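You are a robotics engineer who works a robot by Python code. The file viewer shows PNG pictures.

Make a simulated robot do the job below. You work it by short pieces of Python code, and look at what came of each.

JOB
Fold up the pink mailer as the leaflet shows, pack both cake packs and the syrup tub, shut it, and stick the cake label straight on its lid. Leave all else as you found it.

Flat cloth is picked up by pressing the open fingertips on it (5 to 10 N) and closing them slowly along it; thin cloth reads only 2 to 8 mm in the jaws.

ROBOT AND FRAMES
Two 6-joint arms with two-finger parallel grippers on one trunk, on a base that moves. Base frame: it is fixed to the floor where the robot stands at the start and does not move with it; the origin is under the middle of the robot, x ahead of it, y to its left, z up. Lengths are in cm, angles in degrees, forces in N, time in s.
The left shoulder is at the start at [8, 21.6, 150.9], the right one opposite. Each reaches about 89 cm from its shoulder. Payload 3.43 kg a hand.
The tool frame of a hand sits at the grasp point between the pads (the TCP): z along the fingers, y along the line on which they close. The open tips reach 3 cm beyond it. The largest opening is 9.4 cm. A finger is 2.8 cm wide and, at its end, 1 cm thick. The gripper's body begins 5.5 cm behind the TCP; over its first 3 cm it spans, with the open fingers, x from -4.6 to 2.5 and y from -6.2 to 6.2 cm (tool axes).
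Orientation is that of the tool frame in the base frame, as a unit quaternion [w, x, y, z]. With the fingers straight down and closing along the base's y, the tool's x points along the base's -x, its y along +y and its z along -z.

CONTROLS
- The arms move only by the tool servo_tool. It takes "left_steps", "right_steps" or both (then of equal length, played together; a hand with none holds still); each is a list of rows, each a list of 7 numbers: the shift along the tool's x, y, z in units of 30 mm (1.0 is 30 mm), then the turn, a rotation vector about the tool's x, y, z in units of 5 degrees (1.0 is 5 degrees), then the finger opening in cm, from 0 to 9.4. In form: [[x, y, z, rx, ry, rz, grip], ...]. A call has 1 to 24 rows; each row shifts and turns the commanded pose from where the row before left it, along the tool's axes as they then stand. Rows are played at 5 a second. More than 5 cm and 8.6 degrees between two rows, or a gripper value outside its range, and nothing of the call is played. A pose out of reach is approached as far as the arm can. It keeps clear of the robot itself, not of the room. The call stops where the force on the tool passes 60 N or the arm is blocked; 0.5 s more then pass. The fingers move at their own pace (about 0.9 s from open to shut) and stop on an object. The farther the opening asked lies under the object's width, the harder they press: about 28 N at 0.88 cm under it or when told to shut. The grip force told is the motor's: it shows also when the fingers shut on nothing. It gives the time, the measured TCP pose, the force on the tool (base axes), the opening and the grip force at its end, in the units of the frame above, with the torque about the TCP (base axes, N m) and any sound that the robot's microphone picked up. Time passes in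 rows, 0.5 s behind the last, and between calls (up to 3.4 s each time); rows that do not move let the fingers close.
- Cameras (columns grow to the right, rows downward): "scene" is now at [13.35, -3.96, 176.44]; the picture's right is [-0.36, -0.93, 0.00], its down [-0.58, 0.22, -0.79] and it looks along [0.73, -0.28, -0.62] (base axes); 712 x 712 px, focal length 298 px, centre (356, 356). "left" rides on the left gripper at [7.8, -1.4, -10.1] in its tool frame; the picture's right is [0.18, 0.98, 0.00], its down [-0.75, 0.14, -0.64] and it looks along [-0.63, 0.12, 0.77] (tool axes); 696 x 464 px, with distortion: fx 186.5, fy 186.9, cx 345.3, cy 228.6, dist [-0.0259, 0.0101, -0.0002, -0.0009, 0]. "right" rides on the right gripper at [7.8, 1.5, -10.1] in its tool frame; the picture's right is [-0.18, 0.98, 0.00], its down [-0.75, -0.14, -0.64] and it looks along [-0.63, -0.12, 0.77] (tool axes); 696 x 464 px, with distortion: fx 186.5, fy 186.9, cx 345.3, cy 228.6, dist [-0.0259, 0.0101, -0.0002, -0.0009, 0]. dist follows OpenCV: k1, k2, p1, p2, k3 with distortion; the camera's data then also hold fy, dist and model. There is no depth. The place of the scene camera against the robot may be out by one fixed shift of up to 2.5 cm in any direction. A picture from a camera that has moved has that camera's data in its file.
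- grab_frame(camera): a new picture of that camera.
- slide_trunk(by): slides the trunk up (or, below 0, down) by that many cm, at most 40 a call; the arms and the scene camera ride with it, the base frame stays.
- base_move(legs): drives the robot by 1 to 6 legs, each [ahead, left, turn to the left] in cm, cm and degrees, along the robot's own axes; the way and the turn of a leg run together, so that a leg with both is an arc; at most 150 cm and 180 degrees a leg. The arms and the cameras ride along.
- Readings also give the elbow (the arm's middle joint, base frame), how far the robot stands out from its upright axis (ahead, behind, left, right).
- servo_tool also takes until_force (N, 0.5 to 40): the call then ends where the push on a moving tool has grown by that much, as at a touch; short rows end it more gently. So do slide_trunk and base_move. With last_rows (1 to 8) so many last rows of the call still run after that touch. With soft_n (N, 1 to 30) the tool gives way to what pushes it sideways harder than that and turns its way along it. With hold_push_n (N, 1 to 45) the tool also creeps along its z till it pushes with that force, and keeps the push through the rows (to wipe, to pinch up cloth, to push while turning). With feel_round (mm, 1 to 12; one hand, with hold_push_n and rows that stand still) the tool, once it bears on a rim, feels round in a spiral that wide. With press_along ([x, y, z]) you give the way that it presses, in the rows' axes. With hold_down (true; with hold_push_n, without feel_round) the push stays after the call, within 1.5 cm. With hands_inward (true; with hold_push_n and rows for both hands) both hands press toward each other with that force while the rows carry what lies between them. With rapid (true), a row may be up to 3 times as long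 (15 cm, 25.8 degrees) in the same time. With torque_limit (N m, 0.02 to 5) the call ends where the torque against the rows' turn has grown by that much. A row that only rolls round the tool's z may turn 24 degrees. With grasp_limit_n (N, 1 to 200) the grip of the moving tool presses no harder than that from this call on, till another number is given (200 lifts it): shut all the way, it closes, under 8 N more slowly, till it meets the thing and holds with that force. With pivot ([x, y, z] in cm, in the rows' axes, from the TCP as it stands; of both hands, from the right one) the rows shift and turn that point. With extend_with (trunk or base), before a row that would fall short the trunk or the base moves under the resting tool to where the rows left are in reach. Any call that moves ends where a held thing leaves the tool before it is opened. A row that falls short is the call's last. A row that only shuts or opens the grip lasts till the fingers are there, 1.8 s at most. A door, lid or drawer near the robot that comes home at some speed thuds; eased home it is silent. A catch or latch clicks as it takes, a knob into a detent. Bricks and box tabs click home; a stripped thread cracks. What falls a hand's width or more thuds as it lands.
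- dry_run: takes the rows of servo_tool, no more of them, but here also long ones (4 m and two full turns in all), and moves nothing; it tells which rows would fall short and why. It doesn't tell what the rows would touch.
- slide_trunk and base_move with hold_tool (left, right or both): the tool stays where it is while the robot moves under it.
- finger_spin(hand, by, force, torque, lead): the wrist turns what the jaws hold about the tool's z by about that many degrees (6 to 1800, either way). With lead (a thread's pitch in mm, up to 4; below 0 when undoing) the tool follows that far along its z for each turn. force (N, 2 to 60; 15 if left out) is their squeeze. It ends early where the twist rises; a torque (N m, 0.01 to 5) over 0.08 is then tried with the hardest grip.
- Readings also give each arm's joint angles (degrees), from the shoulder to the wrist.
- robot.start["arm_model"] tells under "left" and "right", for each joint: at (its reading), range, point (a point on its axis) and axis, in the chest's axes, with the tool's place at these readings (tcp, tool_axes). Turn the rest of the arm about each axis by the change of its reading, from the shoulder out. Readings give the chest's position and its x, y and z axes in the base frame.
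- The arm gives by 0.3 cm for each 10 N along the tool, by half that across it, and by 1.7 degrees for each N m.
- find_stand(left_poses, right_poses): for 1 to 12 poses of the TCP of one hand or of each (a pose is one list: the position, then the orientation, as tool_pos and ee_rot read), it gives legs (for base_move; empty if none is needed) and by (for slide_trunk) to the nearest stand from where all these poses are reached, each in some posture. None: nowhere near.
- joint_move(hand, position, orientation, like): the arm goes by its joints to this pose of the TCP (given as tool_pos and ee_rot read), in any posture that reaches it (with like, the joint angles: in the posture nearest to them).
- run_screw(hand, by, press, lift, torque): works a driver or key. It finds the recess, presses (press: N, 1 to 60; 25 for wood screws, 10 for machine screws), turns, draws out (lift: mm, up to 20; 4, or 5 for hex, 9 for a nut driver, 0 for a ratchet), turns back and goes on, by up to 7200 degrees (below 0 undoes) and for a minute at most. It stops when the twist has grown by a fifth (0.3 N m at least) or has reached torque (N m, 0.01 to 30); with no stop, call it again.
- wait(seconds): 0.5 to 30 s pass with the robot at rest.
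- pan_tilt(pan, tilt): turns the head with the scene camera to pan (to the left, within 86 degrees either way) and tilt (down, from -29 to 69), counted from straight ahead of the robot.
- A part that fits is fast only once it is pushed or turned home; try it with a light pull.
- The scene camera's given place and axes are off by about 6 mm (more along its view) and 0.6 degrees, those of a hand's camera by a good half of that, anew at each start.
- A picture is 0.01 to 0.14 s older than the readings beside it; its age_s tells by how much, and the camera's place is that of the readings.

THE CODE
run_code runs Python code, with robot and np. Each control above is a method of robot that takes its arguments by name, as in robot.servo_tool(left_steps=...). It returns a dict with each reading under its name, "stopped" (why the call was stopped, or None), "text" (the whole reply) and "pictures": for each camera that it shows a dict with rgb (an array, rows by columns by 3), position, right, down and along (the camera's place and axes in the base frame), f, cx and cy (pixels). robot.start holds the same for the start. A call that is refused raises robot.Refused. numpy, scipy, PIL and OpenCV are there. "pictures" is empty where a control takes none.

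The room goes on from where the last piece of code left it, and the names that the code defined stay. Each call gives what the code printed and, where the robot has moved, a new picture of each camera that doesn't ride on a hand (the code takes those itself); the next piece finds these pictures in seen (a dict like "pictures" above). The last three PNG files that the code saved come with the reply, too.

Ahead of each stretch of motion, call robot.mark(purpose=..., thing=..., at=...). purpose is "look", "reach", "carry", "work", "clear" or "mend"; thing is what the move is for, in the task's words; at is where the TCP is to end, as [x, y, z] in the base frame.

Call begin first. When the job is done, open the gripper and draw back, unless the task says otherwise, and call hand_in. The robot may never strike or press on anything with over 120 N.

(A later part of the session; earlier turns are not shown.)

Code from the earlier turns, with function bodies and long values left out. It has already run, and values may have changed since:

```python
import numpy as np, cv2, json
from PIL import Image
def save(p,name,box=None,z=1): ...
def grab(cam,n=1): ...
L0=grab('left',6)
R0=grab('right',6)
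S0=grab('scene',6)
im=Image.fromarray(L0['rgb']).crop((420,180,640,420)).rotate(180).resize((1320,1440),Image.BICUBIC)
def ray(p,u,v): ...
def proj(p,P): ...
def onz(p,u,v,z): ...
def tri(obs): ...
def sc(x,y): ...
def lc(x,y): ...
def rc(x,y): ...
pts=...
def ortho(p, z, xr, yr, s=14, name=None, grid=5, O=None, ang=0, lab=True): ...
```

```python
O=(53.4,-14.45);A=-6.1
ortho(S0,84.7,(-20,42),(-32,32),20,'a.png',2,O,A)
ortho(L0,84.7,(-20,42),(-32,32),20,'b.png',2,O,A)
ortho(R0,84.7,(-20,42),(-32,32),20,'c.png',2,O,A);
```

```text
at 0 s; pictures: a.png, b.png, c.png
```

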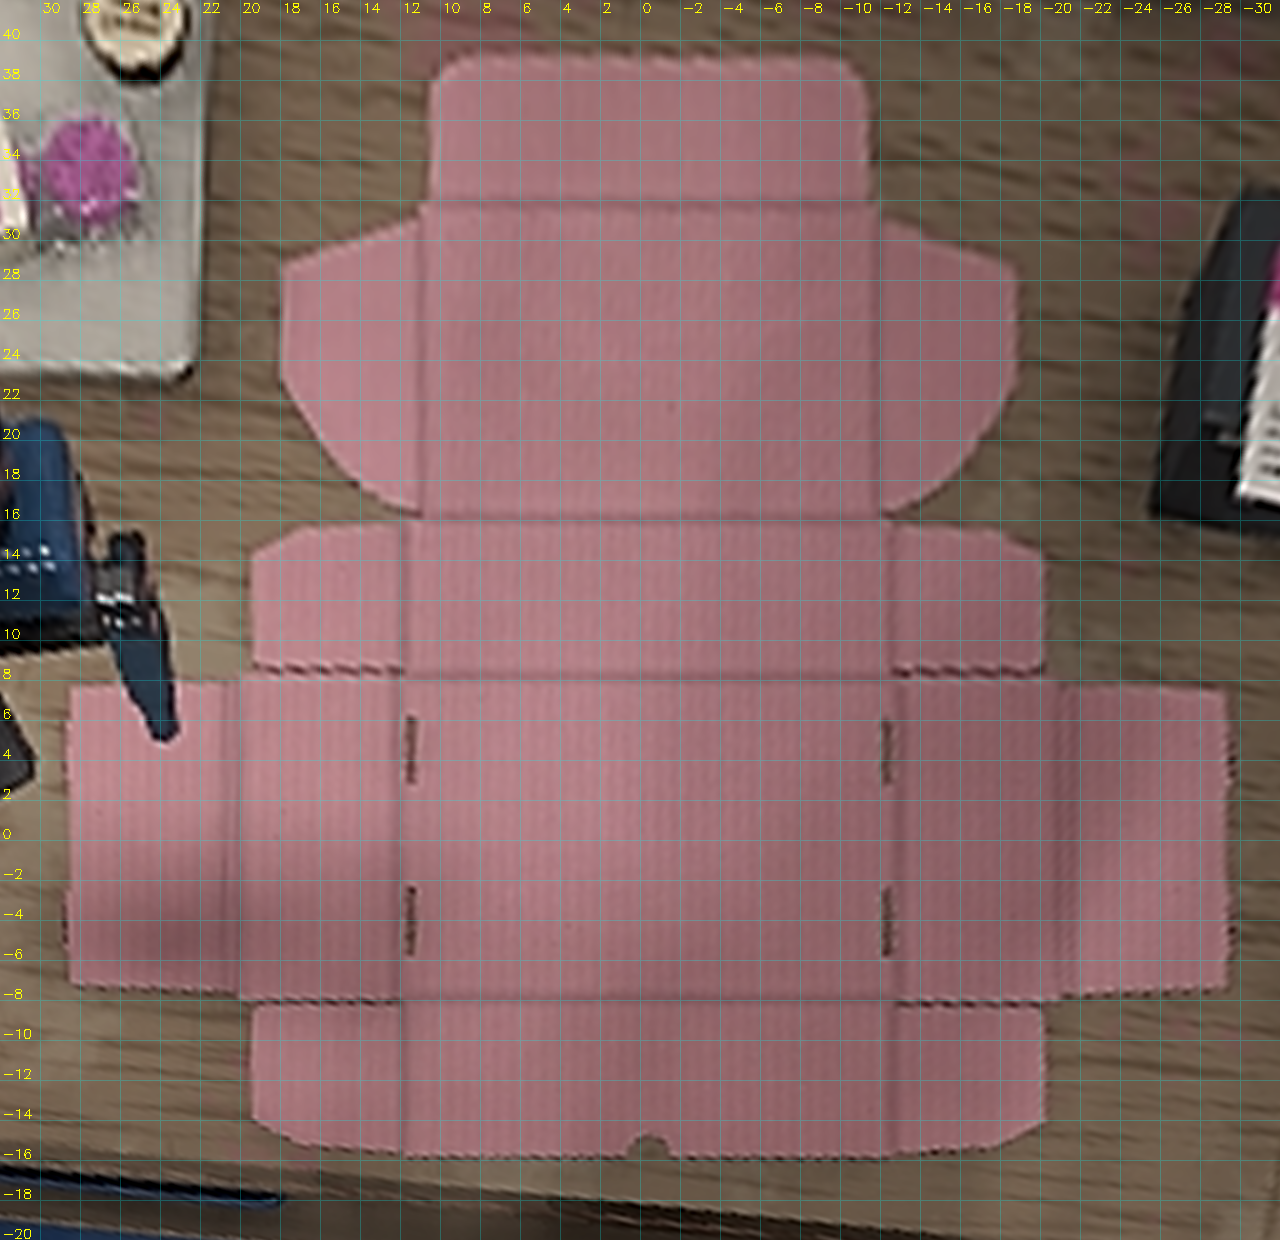

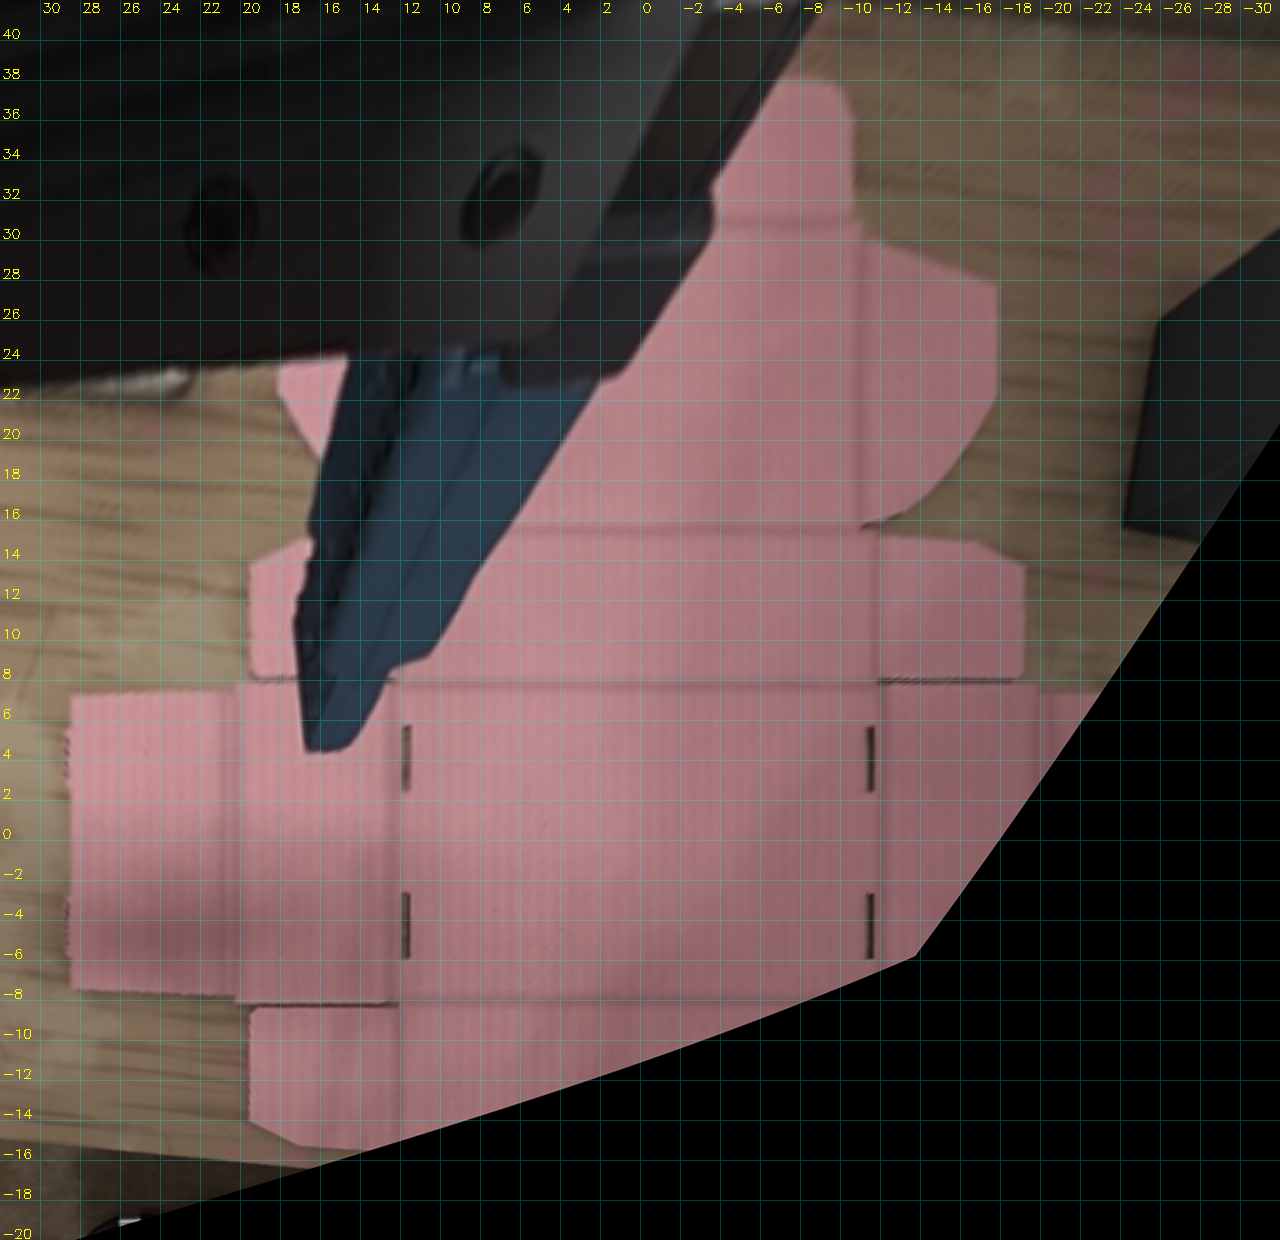

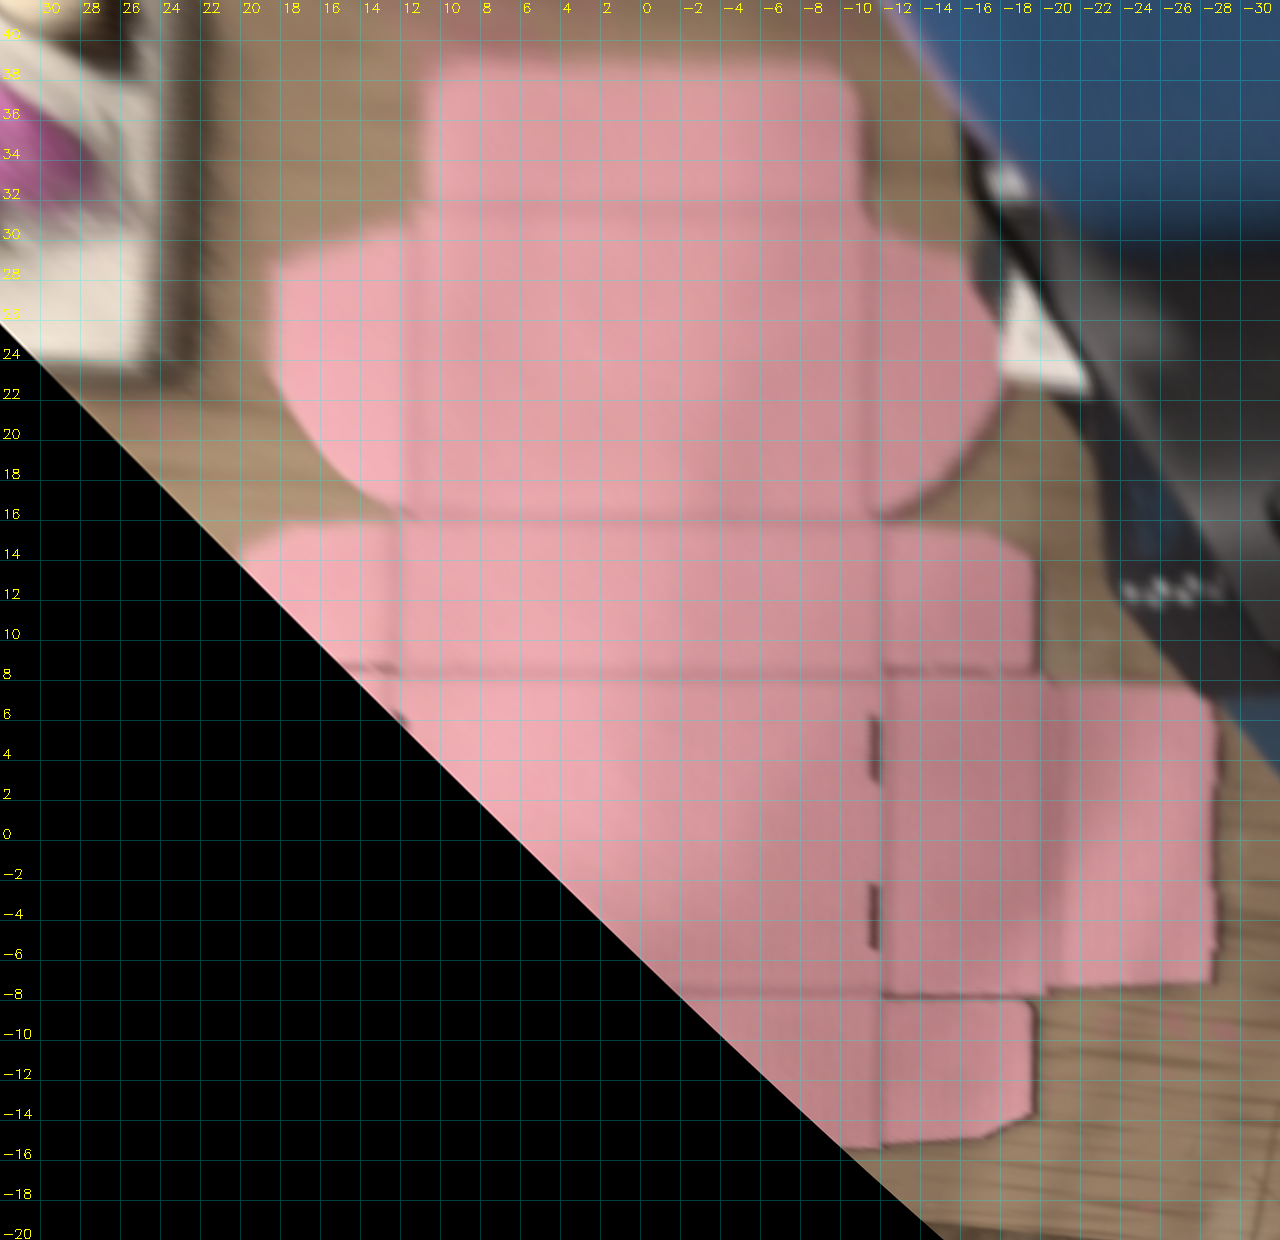

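```python
from scipy.spatial.transform import Rotation as Rot, Slerp
AM=robot.start['arm_model']
def rv(a,t): return Rot.from_rotvec(np.asarray(a,float)/np.linalg.norm(a)*np.radians(t)).as_matrix()
def fk_chest(h,q):
    m=AM[h]; R=np.eye(3); t=np.zeros(3); pts=[]; axs=[]
    for i in range(7):
        a=np.array(m['axis'][i]); p=np.array(m['point'][i])
        pts.append(R@p+t); axs.append(R@a)
        if i==2: continue
        Ri=rv(a,q[i]-m['at'][i]); t=t+R@(p-Ri@p); R=R@Ri
    return R@np.array(m['tcp'])+t, R@np.array(m['tool_axes']).T, np.array(pts), np.array(axs)
for h in ['left','right']:
    p,R,pts,axs=fk_chest(h,[0]*7); print(h,p,R,pts,axs,sep='\n')
# base front
for z in [5,15,25,35]:
    print(z,onz(S0,370,675,z),onz(S0,300,712,z),onz(S0,420,690,z),onz(R0,490,20,z),onz(R0,450,26,z),onz(L0,385,5,z))
save(S0,'a.png',(0,560,712,712),2)
ortho(S0,84.5,(15,115),(-70,70),9,'b.png',10);
```

```text
left
[  8.    21.56 -88.48]
[[-1.  0.  0.]
 [ 0.  1. -0.]
 [-0. -0. -1.]]
[[  7.97  21.58  10.21]
 [  7.97  21.58   0.02]
 [  7.97  21.58 -10.85]
 [ 11.68  21.57 -36.23]
 [  7.99  21.58 -46.39]
 [  7.99  21.57 -67.98]
 [  8.    21.57 -74.98]]
[[-0.  0.  1.]
 [ 0. -1.  0.]
 [ 0.  0.  0.]
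 [ 0. -1.  0.]
 [-0.  0.  1.]
 [-0. -1.  0.]
 [-0.  0.  1.]]
right
[  7.99 -21.55 -88.47]
[[-1.  0.  0.]
 [ 0.  1. -0.]
 [-0. -0. -1.]]
[[  7.97 -21.54  10.21]
 [  7.98 -21.55   0.03]
 [  7.97 -21.54 -10.85]
 [ 11.68 -21.56 -36.21]
 [  7.99 -21.55 -46.38]
 [  7.99 -21.55 -67.97]
 [  7.99 -21.55 -74.97]]
[[ 0. -0. -1.]
 [ 0. -1.  0.]
 [ 0.  0.  0.]
 [ 0. -1.  0.]
 [ 0. -0. -1.]
 [-0. -1.  0.]
 [ 0. -0. -1.]]
5 [ 24.82 -14.26   5.  ] [25.44 13.58  5.  ] [ 14.34 -30.64   5.  ] [22.62 -3.66  5.  ] [ 21.24 -18.86   5.  ] [20.62 21.85  5.  ]
15 [ 24.16 -13.66  15.  ] [24.74 12.55 15.  ] [ 14.28 -29.08  15.  ] [23.14 -9.14 15.  ] [ 21.89 -22.93  15.  ] [22.71 20.8  15.  ]
25 [ 23.49 -13.05  25.  ] [24.03 11.53 25.  ] [ 14.22 -27.53  25.  ] [ 23.66 -14.61  25.  ] [ 22.53 -27.    25.  ] [24.81 19.75 25.  ]
35 [ 22.82 -12.45  35.  ] [23.33 10.51 35.  ] [ 14.16 -25.97  35.  ] [ 24.17 -20.08  35.  ] [ 23.18 -31.08  35.  ] [26.91 18.7  35.  ]
at 0 s; pictures: a.png, b.png
```

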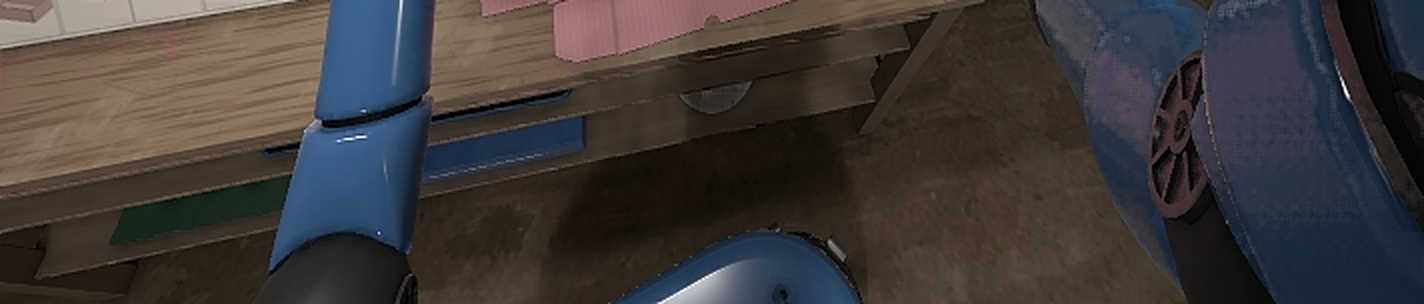

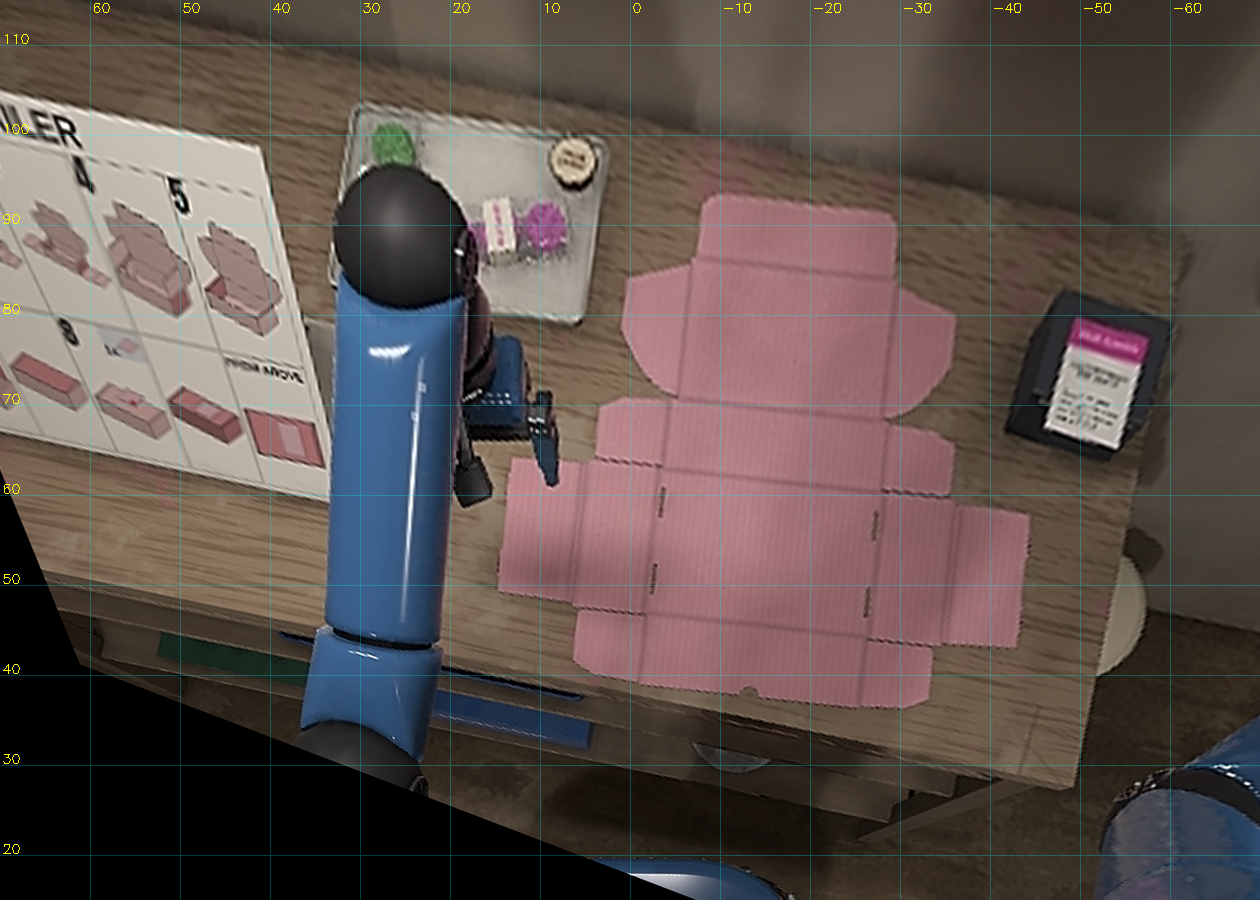

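```python
tn=np.array([np.cos(np.radians(11.4)),-np.sin(np.radians(11.4)),0])
def onplane(p,u,v,n,d0):
    o,d=ray(p,u,v); return o+d*(d0-o@n)/(d@n)
print('leg foot',onz(S0,431,626,0),onz(S0,431,626,0)@tn, tri([(S0,431,626),(R0,379,78)]))
print('wall foot',onz(R0,250,185,0)@tn, onz(S0,500,478,0)@tn)
print('shelf back',onplane(S0,655,221,tn,101), 'bracket',onplane(S0,347,288,tn,101))
zs=onplane(S0,655,221,tn,101)[2]
print('shelf front',onz(S0,350,262,zs)@tn,onz(S0,700,240,zs)@tn,onz(S0,50,282,zs)@tn)
for uv in [(300,641),(420,611)]: print('low shelf',[ (z,round(onz(S0,*uv,z)@tn,1)) for z in (10,20,30,50)])

class St: pass
st=St(); st.chest=np.array([0,0,150.88]); st.Rc=np.eye(3)
RNG={h:np.array(AM[h]['range']) for h in AM}
def ik(h,p,R,q0,chest=None,Rc=None,it=60):
    chest=st.chest if chest is None else chest; Rc=st.Rc if Rc is None else Rc
    pc=Rc.T@(np.asarray(p,float)-chest); Rt=Rc.T@R; q=np.array(q0,float); idx=[0,1,3,4,5,6]
    for k in range(it):
        P,Rr,pts,axs=fk_chest(h,q)
        e=np.r_[pc-P,20*Rot.from_matrix(Rt@Rr.T).as_rotvec()]
        if np.linalg.norm(e)<1e-3: break
        J=np.array([np.r_[np.cross(axs[i],P-pts[i]),20*axs[i]] for i in idx]).T
        dq=np.degrees(J.T@np.linalg.solve(J@J.T+0.5*np.eye(6),e)); m=np.abs(dq).max()
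        if m>20: dq*=20/m
        q[idx]+=dq; q=np.clip(q,RNG[h][:,0]-.3,RNG[h][:,1]+.3)
    P,Rr,pts,axs=fk_chest(h,q)
    return q,np.linalg.norm(pc-P),np.degrees(np.linalg.norm(Rot.from_matrix(Rt@Rr.T).as_rotvec())),pts@Rc.T+chest
RD=np.diag([-1.,1,-1])
BX=St(); BX.O=np.array([53.4,-14.4,84.4]); BX.A=-6.1
def Rb(): return rv([0,0,1],BX.A)
def W(u,v,z=0): return BX.O+Rb()@np.array([u,v,z],float)
def toB(P): return (np.asarray(P,float)-BX.O)@Rb()
def RW(yaw=0,*tilts):
    R=rv([0,0,1],yaw)@RD
    for ax,a in tilts: R=rv({'u':[1,0,0],'v':[0,1,0],'z':[0,0,1]}[ax],a)@R
    return Rb()@R
for dz in [0,-10,-15,-20]:
    ch=W(-48,0); ch[2]=150.88+dz; print('trunk',dz,ch)
    for h,uvz,yaw in [('left',(2,8,3),-90),('right',(-11,-6,3),90),('right',(-11,-6,14),90),('right',(25,-14,3),0),('right',(0,-12,20),0),('right',(0,-24,3),0)]:
        q,e,er,_=ik(h,W(*uvz),RW(yaw),AM[h]['at'],ch,Rb()); print('  ',h,uvz,q.round(),round(e,2),round(er,1))
```

```text
leg foot [ 29.21 -45.77   0.  ] 37.683795487142795 (array([ 31.21, -46.87,  -5.43]), [1.52, 1.52])
wall foot 98.04582897985097 97.27470044520958
shelf back [  76.06 -133.78  150.61] bracket [ 96.45 -32.67 134.8 ]
shelf front 81.52910033156347 81.7380738329455 80.77203999032803
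low shelf [(10, np.float64(40.8)), (20, np.float64(39.2)), (30, np.float64(37.6)), (50, np.float64(34.3))]
low shelf [(10, np.float64(41.8)), (20, np.float64(40.1)), (30, np.float64(38.4)), (50, np.float64(35.1))]
trunk 0 [  5.67  -9.3  150.88]
   left (2, 8, 3) [-18.  16.   0.  64.   0. -80. -72.] 0.0 0.0
   right (-11, -6, 3) [-28.  -3.   0.  88.   0. -85. -62.] 0.0 0.0
   right (-11, -6, 14) [ -28.   -4.    0.  108.    0. -105.  -62.] 0.0 0.0
   right (25, -14, 3) [ -7.  56.   0.   2.  -0. -56.   7.] 9.68 1.8
   right (0, -12, 20) [ -13.   11.    0.  102.    0. -113.   13.] 0.0 0.0
   right (0, -24, 3) [  4.   9.   0.  74.  -0. -83.  -4.] 0.0 0.0
trunk -10 [  5.67  -9.3  140.88]
   left (2, 8, 3) [-18.  14.   0.  85.   0. -99. -72.] 0.0 0.0
   right (-11, -6, 3) [ -28.   -4.    0.  107.    0. -103.  -62.] 0.0 0.0
   right (-11, -6, 14) [ -28.    1.    0.  122.    0. -115.  -62.] 2.88 8.0
   right (25, -14, 3) [ -7.  59.   0.   8.  -0. -66.   7.] 4.58 1.2
   right (0, -12, 20) [ -13.   18.    0.  113.    0. -115.   13.] 5.67 15.9
   right (0, -24, 3) [   4.    7.    0.   94.   -0. -101.   -4.] 0.0 0.0
trunk -15 [  5.67  -9.3  135.88]
   left (2, 8, 3) [ -18.   15.    0.   93.    0. -108.  -72.] 0.0 0.0
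   right (-11, -6, 3) [ -28.   -3.    0.  114.    0. -112.  -62.] 0.0 0.0
   right (-11, -6, 14) [ -28.    6.    0.  129.    0. -115.  -62.] 7.0 19.6
   right (25, -14, 3) [ -7.  63.   0.   9.  -0. -71.   7.] 2.61 0.7
   right (0, -12, 20) [ -13.   24.    0.  118.    0. -115.   13.] 9.56 26.7
   right (0, -24, 3) [   4.    8.    0.  101.   -0. -110.   -4.] 0.0 0.0
trunk -20 [  5.67  -9.3  130.88]
   left (2, 8, 3) [ -18.   17.    0.   99.    0. -115.  -72.] 0.27 0.8
   right (-11, -6, 3) [ -28.    0.    0.  121.    0. -115.  -62.] 2.14 6.0
   right (-11, -6, 14) [ -28.   14.    0.  136.    0. -115.  -62.] 12.41 34.7
   right (25, -14, 3) [ -7.  60.   0.  22.  -0. -82.   7.] 1.12 0.2
   right (0, -12, 20) [ -13.   32.    0.  123.    0. -115.   13.] 14.18 39.7
   right (0, -24, 3) [   4.   11.    0.  108.   -0. -115.   -4.] 1.17 3.3
at 0 s; pictures: none, as the robot has not moved
```

```python
def q2R(q): return Rot.from_quat([q[1],q[2],q[3],q[0]]).as_matrix()
def R2q(R):
    x,y,z,w=Rot.from_matrix(R).as_quat(); return [w,x,y,z]
st.p={};st.R={};st.q={};st.w={};st.f={};st.m={};st.cp={};st.cR={};st.g={'left':9.4,'right':9.4}
def upd(r,sync=()):
    st.r=r
    for h in ['left','right']:
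        if h+'_tool_pos' in r:
            st.p[h]=np.array(r[h+'_tool_pos'],float); st.R[h]=q2R(r[h+'_ee_rot']); st.q[h]=np.array(r[h+'_joint angles']); st.w[h]=r[h+'_width']
            st.f[h]=np.array(r[h+'_ft_force']); st.m[h]=np.array(r[h+'_moment'])
            if h in sync: st.cp[h]=st.p[h].copy(); st.cR[h]=st.R[h].copy()
    if 'chest position' in r: st.chest=np.array(r['chest position']); st.Rc=np.array(r['chest axes']).T
    return r
BOTH=('left','right')
robot.mark(purpose='reach',thing='pink mailer',at=[59.5,-3.9,107.2])
r=upd(robot.base_move(legs=[[6.7,-5.9,-10]]),BOTH)
print(r['text'])
robot.mark(purpose='look',thing='pink mailer and leaflet',at=list(st.p['left']))
r=upd(robot.pan_tilt(pan=5,tilt=56))
S1=grab('scene',6); L1=grab('left',4); R1=grab('right',4)
save(S1,'a.png',(0,150,712,560),2); save(L1,'b.png',None,2)
```

```text
time: 1.9
left_tool_pos: [59.26, -4.61, 107.25]
left_ee_rot: [0.0, 0.089, 0.996, 0.001]
left_ft_force: [-0.7, 0.5, 1.5]
left_moment: [0.03, 0.0, -0.03]
left_width: 9.41
left_gripper_force: 0.0
left_joint angles: [-12.9, 18.0, 0.0, 97.3, 0.0, -115.2, 12.9]
left_elbow: [31.16, 7.5, 117.46]
right_tool_pos: [30.16, -76.77, 103.29]
right_ee_rot: [-0.001, 0.089, 0.996, 0.001]
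right_ft_force: [0.0, 0.4, 0.2]
right_moment: [0.04, -0.01, 0.02]
right_width: 9.41
right_gripper_force: 0.1
right_joint angles: [56.9, 26.9, 0.0, 76.6, 0.0, -103.5, -56.9]
right_elbow: [17.67, -47.27, 120.09]
trunk travel left (down, up): [-84.0, 0.0]
robot x, y, heading: [5.9, -6.64, -10.2]
stands out: [56.7, 38.7, 37.8, 71.0]
chest position: [6.16, -6.85, 150.8]
chest axes: [[0.9842, -0.1769, -0.001], [0.1769, 0.9842, 0.0018], [0.0007, -0.002, 1.0]]
head pan, tilt: [-20.9, 38.2]
at 3 s; pictures: scene, a.png, b.png
```

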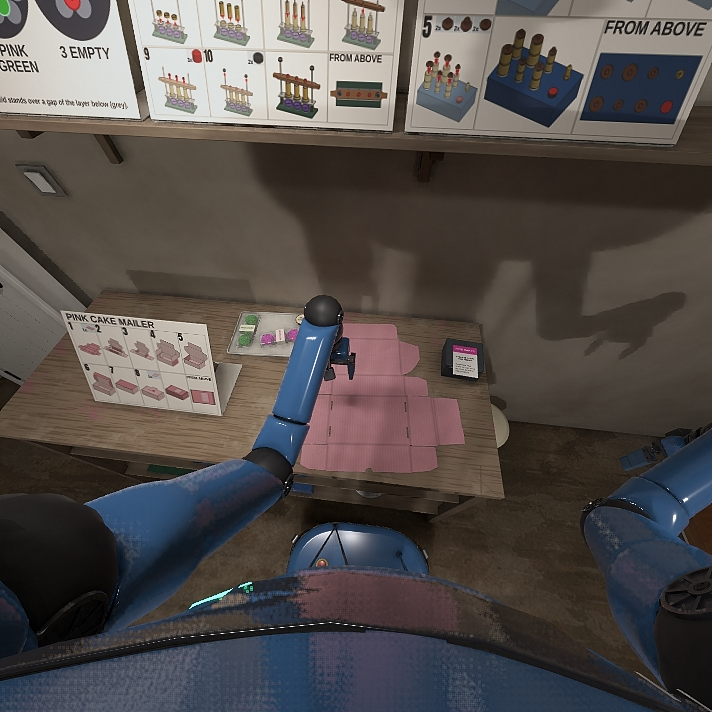

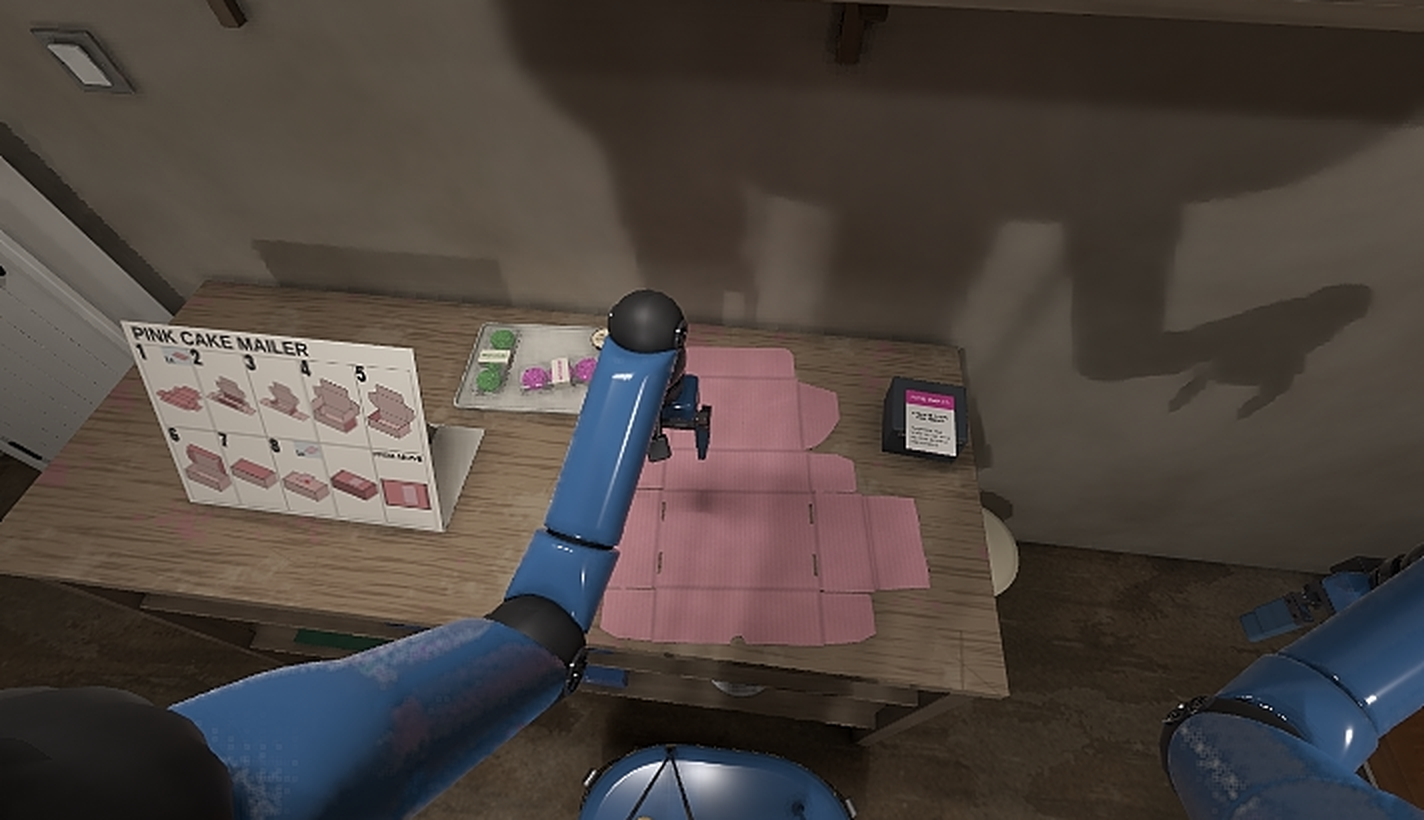

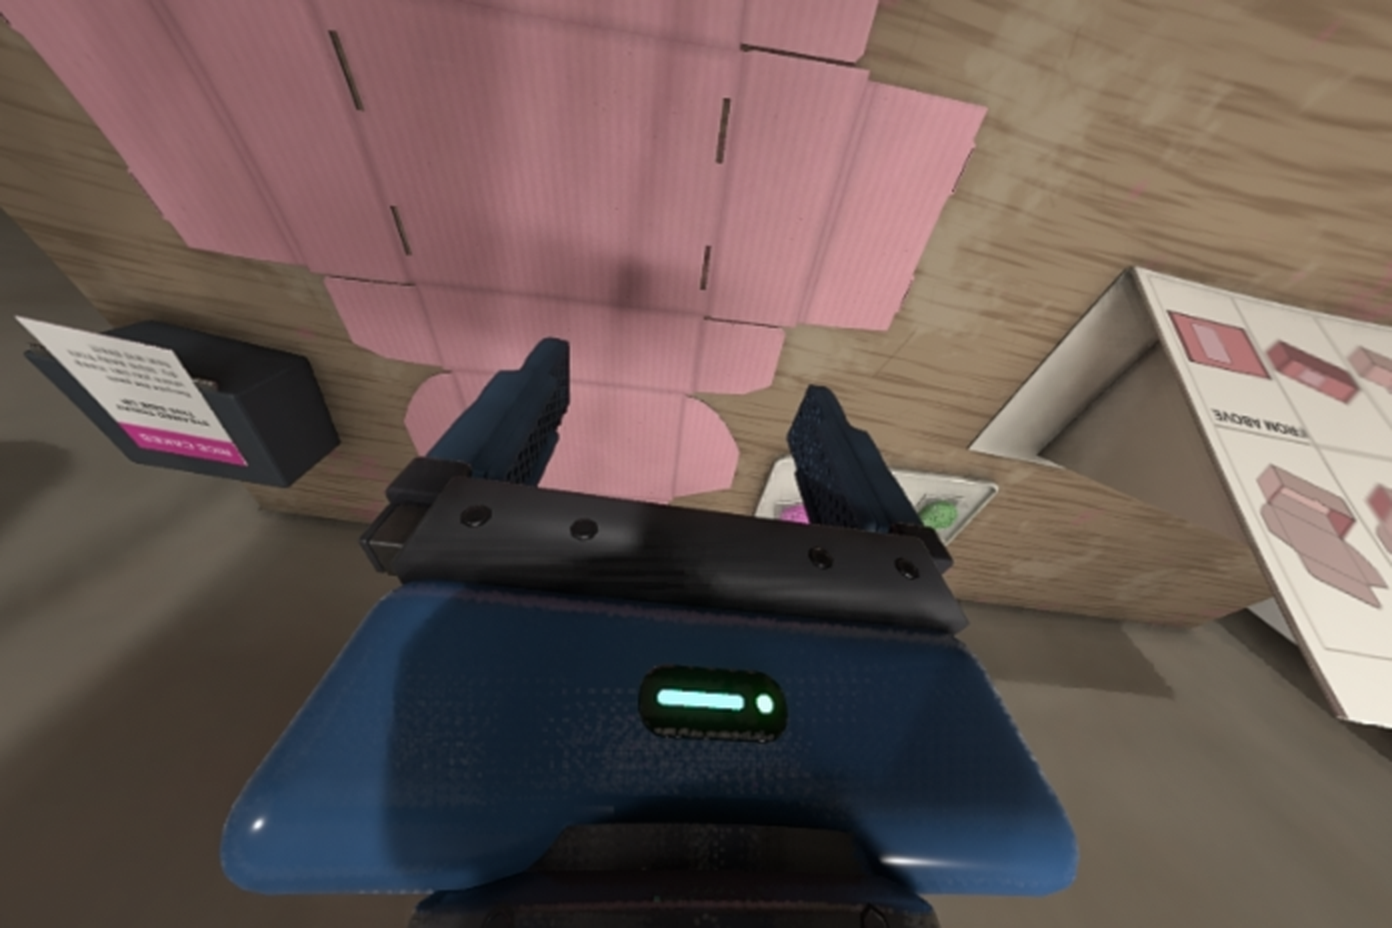

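```python
src=np.float32([[121.5,321],[414,350],[443.5,530],[189,503]])/2+np.float32([0,150])-.5
Hh=cv2.getPerspectiveTransform(src,np.float32([[0,0],[1500,0],[1500,900],[0,900]]))
S1=grab('scene',12)
Image.fromarray(cv2.warpPerspective(S1['rgb'],Hh,(1500,900),flags=cv2.INTER_CUBIC)).save('a.png')
def slots(p,z=84.2,O=None,A=None,half=(2.6,1.3)):
    O=BX.O[:2] if O is None else O; A=BX.A if A is None else A
    out={}
    for k,(u0,v0) in {'LF':(-4.2,11.6),'LB':(4.2,11.6),'RF':(-4.2,-11.8),'RB':(4.2,-11.8)}.items():
        s=20; xr=(u0-half[0],u0+half[0]); yr=(v0-half[1],v0+half[1])
        im=ortho(p,z,xr,yr,s,None,0,O,A).astype(float); g=im[...,0]; bg=np.median(g)
        if np.median(im[...,0]-im[...,1])<25: continue
        d=np.clip(bg-g-0.35*(bg-g.min()),0,None)
        if bg-g.min()<25 or (d>0).mean()>0.25: continue
        rr,cc=np.indices(d.shape); r0=(rr*d).sum()/d.sum(); c0=(cc*d).sum()/d.sum()
        u=xr[1]-(r0+.5)/s; v=yr[1]-(c0+.5)/s; P=np.r_[np.array(O)+rv([0,0,1],A)[:2,:2]@[u,v],z]
        out[k]=(proj(p,P),(round(u,2),round(v,2)))
    return out
for n,p in dict(S0=S0,L0=L0,R0=R0,S1=S1,L1=L1,R1=R1).items(): print(n,{k:v[1] for k,v in slots(p).items()})
ortho(L1,84.2,(-20,42),(-32,32),20,'b.png',2,BX.O,BX.A);
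save(R1,'c.png',None,2)
```

```text
S0 {'LF': (np.float64(-3.82), np.float64(11.43)), 'LB': (np.float64(4.81), np.float64(11.44)), 'RF': (np.float64(-4.15), np.float64(-12.53)), 'RB': (np.float64(4.7), np.float64(-12.51))}
L0 {'LF': (np.float64(-4.28), np.float64(11.45)), 'LB': (np.float64(4.39), np.float64(11.46)), 'RF': (np.float64(-5.4), np.float64(-12.4)), 'RB': (np.float64(4.39), np.float64(-12.14))}
R0 {'RF': (np.float64(-3.6), np.float64(-11.1)), 'RB': (np.float64(4.89), np.float64(-11.16))}
S1 {'LF': (np.float64(-4.1), np.float64(11.43)), 'LB': (np.float64(4.67), np.float64(11.42)), 'RF': (np.float64(-4.31), np.float64(-12.51)), 'RB': (np.float64(4.64), np.float64(-12.52))}
L1 {'LF': (np.float64(-4.44), np.float64(11.64)), 'LB': (np.float64(4.24), np.float64(11.63)), 'RF': (np.float64(-4.37), np.float64(-12.13)), 'RB': (np.float64(4.17), np.float64(-12.16))}
R1 {'RB': (np.float64(2.39), np.float64(-10.93))}
at 3 s; pictures: a.png, b.png, c.png
```

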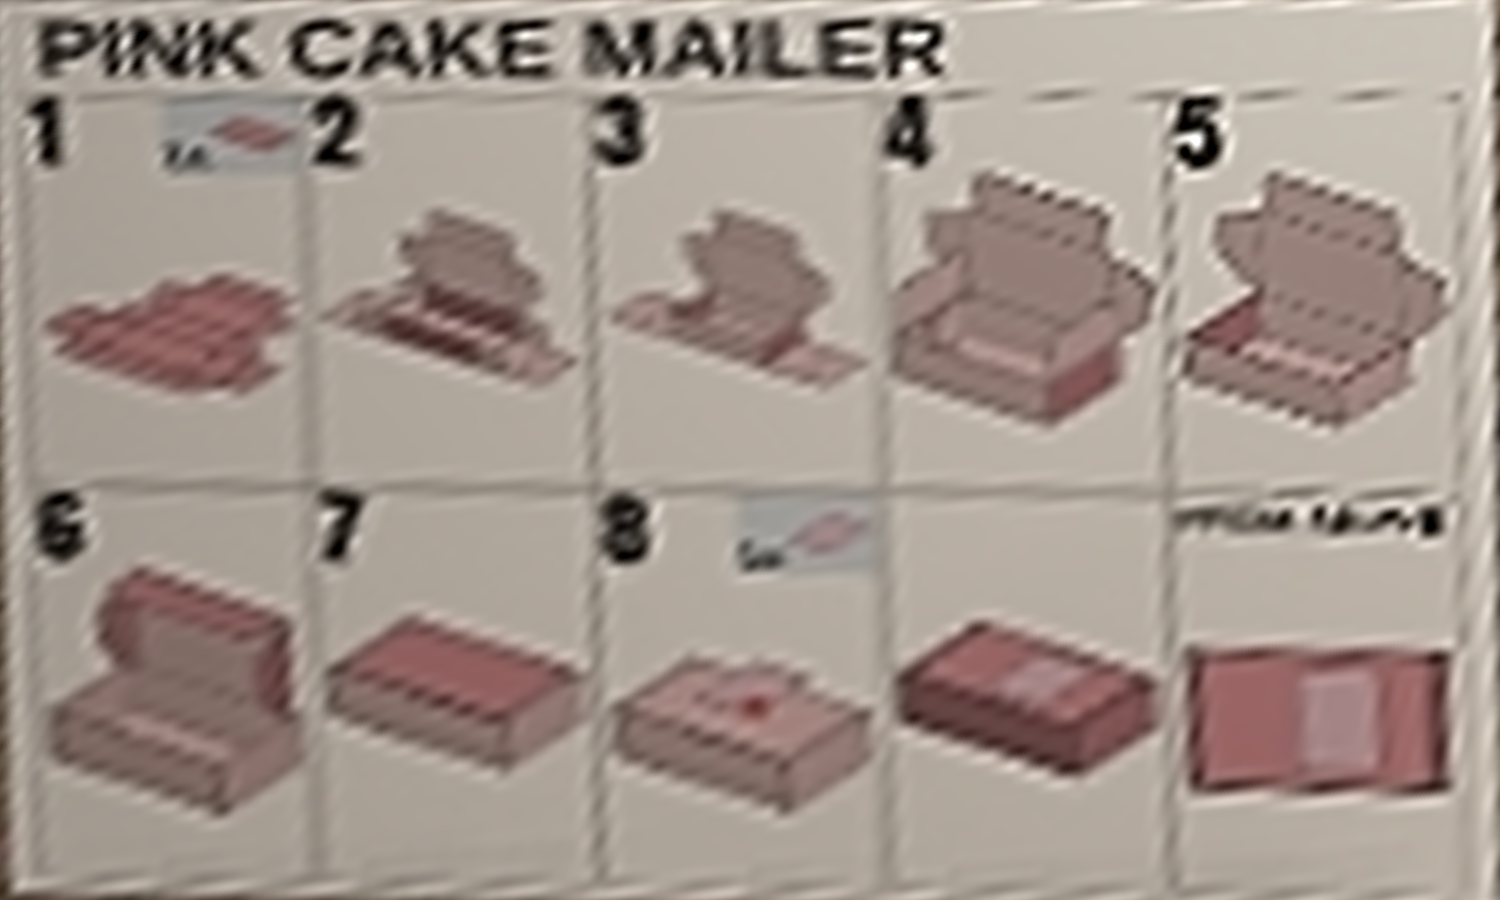

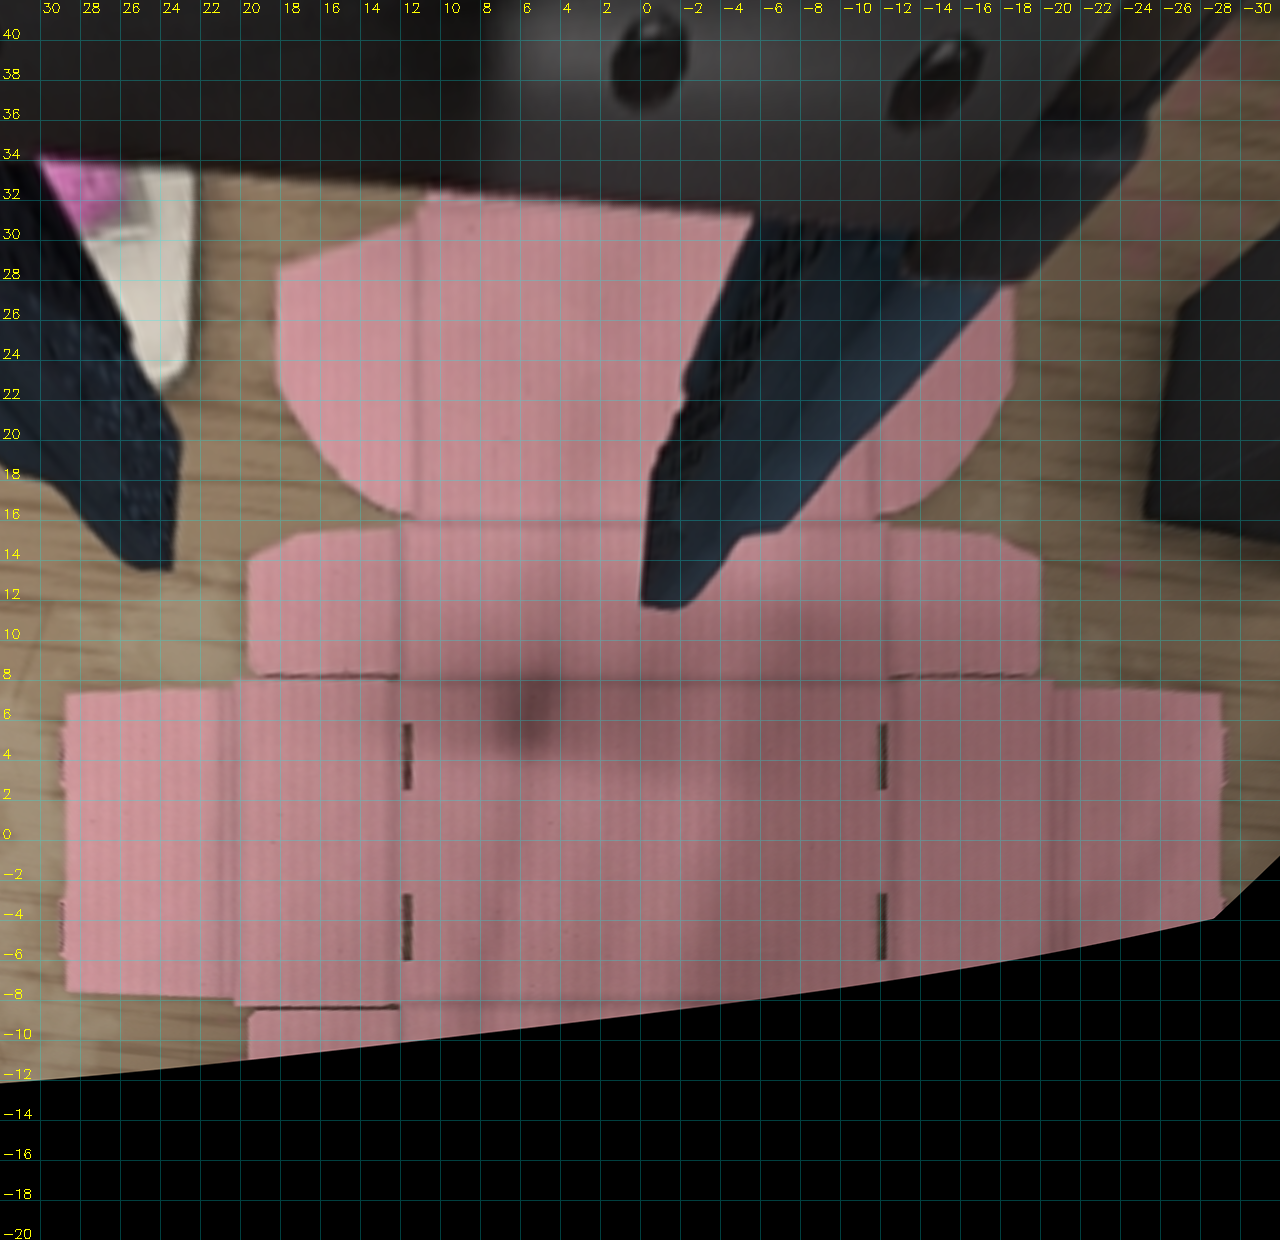

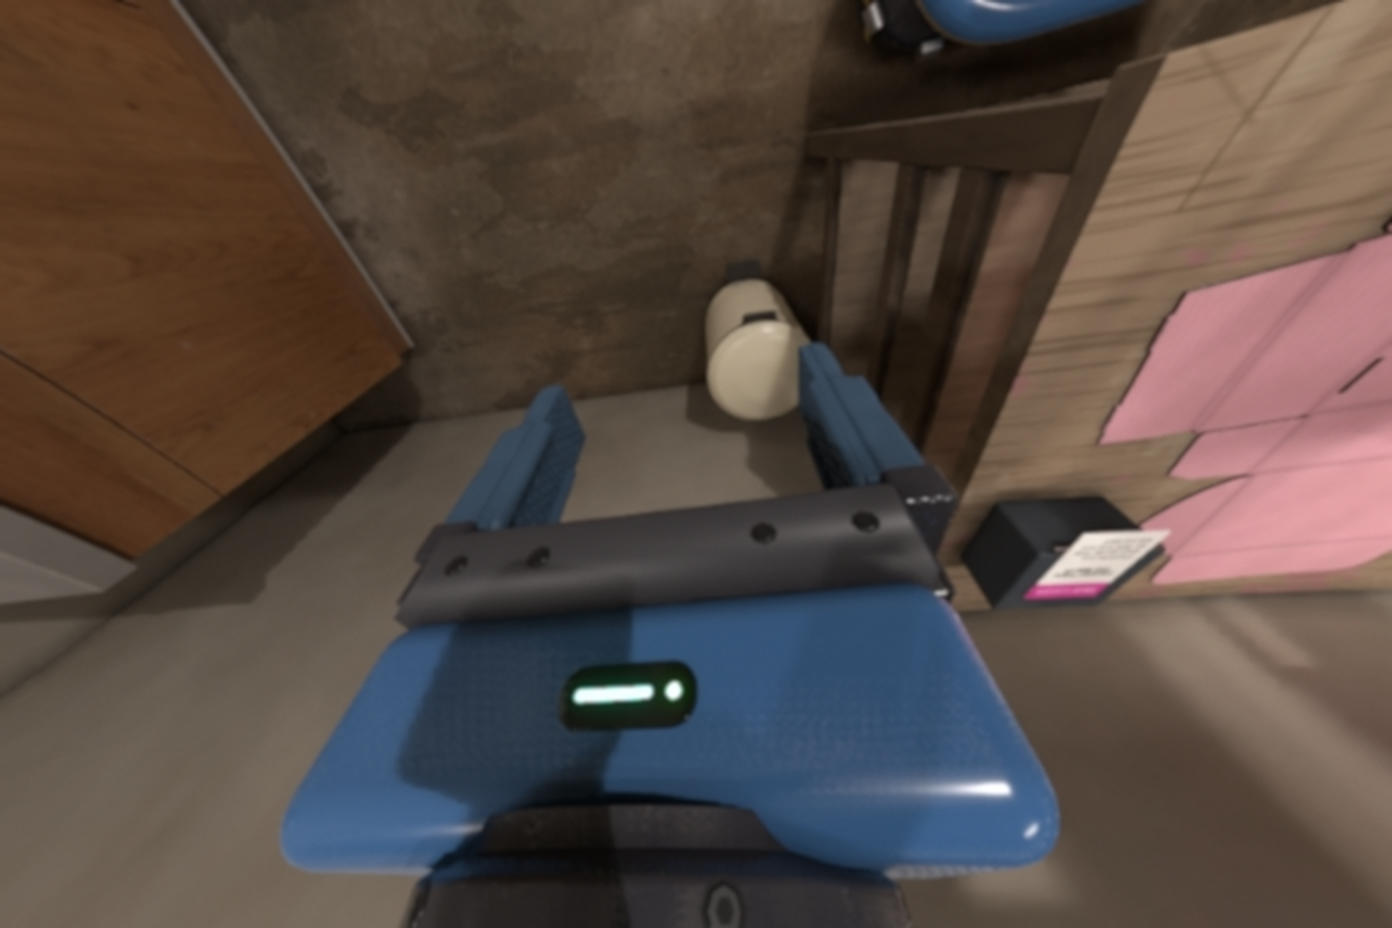

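```python
BX.O=W(-0.05,-0.27); BX.O[2]=84.2
def rang(Ra,Rc): return np.degrees(np.linalg.norm(Rot.from_matrix(Ra.T@Rc).as_rotvec()))
def path(h,wps,n=None,v=3.2,w=6.5,ease=True,smooth=0.25,start=None):
    """wps: list of (p,R,g); None keeps the one before. returns list of (p,R,g)"""
    cur=(st.cp[h],st.cR[h],st.g[h]) if start is None else start
    K=[cur]
    for p,R,g in wps:
        K.append((K[-1][0] if p is None else np.array(p,float),K[-1][1] if R is None else R,K[-1][2] if g is None else g))
    c=[max(np.linalg.norm(b[0]-a[0])/v,rang(a[1],b[1])/w,abs(b[2]-a[2])/2.5,1e-3) for a,b in zip(K,K[1:])]
    T=np.r_[0,np.cumsum(c)]
    if n is None: n=max(1,int(np.ceil(T[-1]+(1.5 if ease else 0))))
    t=np.arange(1,n+1)/n
    if ease and n>2:
        a=min(0.35,2.0/n); vm=1/(1-a)
        t=np.where(t<a,vm*t*t/(2*a),np.where(t>1-a,1-vm*(1-t)**2/(2*a),vm*(t-a/2)))
    s=np.clip(t*T[-1],0,T[-1]); P=np.array([k[0] for k in K]); sl=Slerp(T,Rot.from_matrix([k[1] for k in K])); G=[k[2] for k in K]
    out=[]
    for x in s:
        hw=min(smooth*min(c)*2 if len(c)>1 else 0,x,T[-1]-x); xs=x+np.linspace(-hw,hw,9)
        p=np.array([np.interp(xs,T,P[:,i]).mean() for i in range(3)])
        out.append((p,sl([x]).as_matrix()[0],float(np.interp(x,T,G))))
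    return out
def rows_of(h,poses):
    p,R=st.cp[h],st.cR[h]; rows=[]
    for P,Q,g in poses:
        rows.append([*(R.T@(P-p)/3),*(np.degrees(Rot.from_matrix(R.T@Q).as_rotvec())/5),float(np.clip(g,0,9.4))]); p,R=P,Q
    return [[float(x) for x in r] for r in rows]
def chk(h,poses,q0=None,verbose=False):
    q=st.q[h] if q0 is None else q0; bad=[]; mx=0
    for i,(P,Q,g) in enumerate(poses):
        q1,e,er,pts=ik(h,P,Q,q); mx=max(mx,np.abs(q1-q).max()); q=q1
        if e>0.15 or er>0.6: bad.append((i,round(e,1),round(er,1)))
        if verbose: print(i,toB(P).round(1),q.round())
    return bad,q,mx
def show(r,hs=BOTH):
    print('t',r.get('time'),'stopped:',r['stopped'])
    for h in hs:
        print(' ',h,'B',toB(st.p[h]),'err',(st.p[h]-st.cp[h])@Rb(),'dR %.1f'%rang(st.R[h],st.cR[h]),'F',st.f[h]@Rb(),'M',st.m[h]@Rb(),'w',st.w[h],'gf',r.get(h+'_gripper_force'),'q',st.q[h].round())
    known=('time','left_','right_','trunk','robot x','stands','chest','head')
    for l in r['text'].split('\n'):
        if not l.startswith(known): print('  >',l)
def go(left=None,right=None,force=False,quiet=False,**kw):
    D={h:list(x) for h,x in (('left',left),('right',right)) if x}
    n=max(len(x) for x in D.values())
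    for h in D:
        D[h]+= [D[h][-1]]*(n-len(D[h])); bad,q,mx=chk(h,D[h])
        if bad and not force: raise Exception(f'{h} unreachable {bad} {q}')
        rr=np.array(rows_of(h,D[h]))
        if np.linalg.norm(rr[:,:3],axis=1).max()*3>5 or np.linalg.norm(rr[:,3:6],axis=1).max()*5>8.6: raise Exception(f'{h} rows too long {np.linalg.norm(rr[:,:3],axis=1).max()*3} {np.linalg.norm(rr[:,3:6],axis=1).max()*5}')
    m=int(np.ceil(n/24)); cuts=np.linspace(0,n,m+1).round().astype(int)
    for a,b in zip(cuts,cuts[1:]):
        args={h+'_steps':rows_of(h,D[h][a:b]) for h in D}
        r=upd(robot.servo_tool(**args,**kw))
        for h in D: st.cp[h],st.cR[h],st.g[h]=D[h][b-1]
        if r['stopped'] or 'hold_push_n' in kw or 'soft_n' in kw:
            for h in D: st.cp[h]=st.p[h].copy(); st.cR[h]=st.R[h].copy()
        if r['stopped']: break
    if not quiet: show(r)
    return r
def mark(purpose,thing,at): robot.mark(purpose=purpose,thing=thing,at=[round(float(x),1) for x in at])
upd(st.r,BOTH)
pL=path('left',[(W(4,5,4.5),RW(-90),9.4)],n=20)
pR=path('right',[(W(-14,-22,13),RW(65),9.4),(W(-11.9,-7,4.5),RW(90,('v',-1.5)),9.4)],n=22)
print(RW(90,('v',-1.5)).T@Rb()); print(chk('left',pL),chk('right',pR))
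print(robot.dry_run(left_steps=rows_of('left',pL+[pL[-1]]*2),right_steps=rows_of('right',pR))['text'])
```

```text
[[-0.   -1.   -0.  ]
 [-1.    0.   -0.03]
 [ 0.03 -0.   -1.  ]]
([], array([-20.09,  19.48,   0.  ,  61.19,   0.02, -80.66, -65.84]), np.float64(4.386966483060689)) ([], array([-26.75,  -6.2 ,   0.  ,  93.29,  -0.61, -85.71, -67.29]), np.float64(5.78928561161012))
every row is in reach
at 3 s; pictures: scene
```

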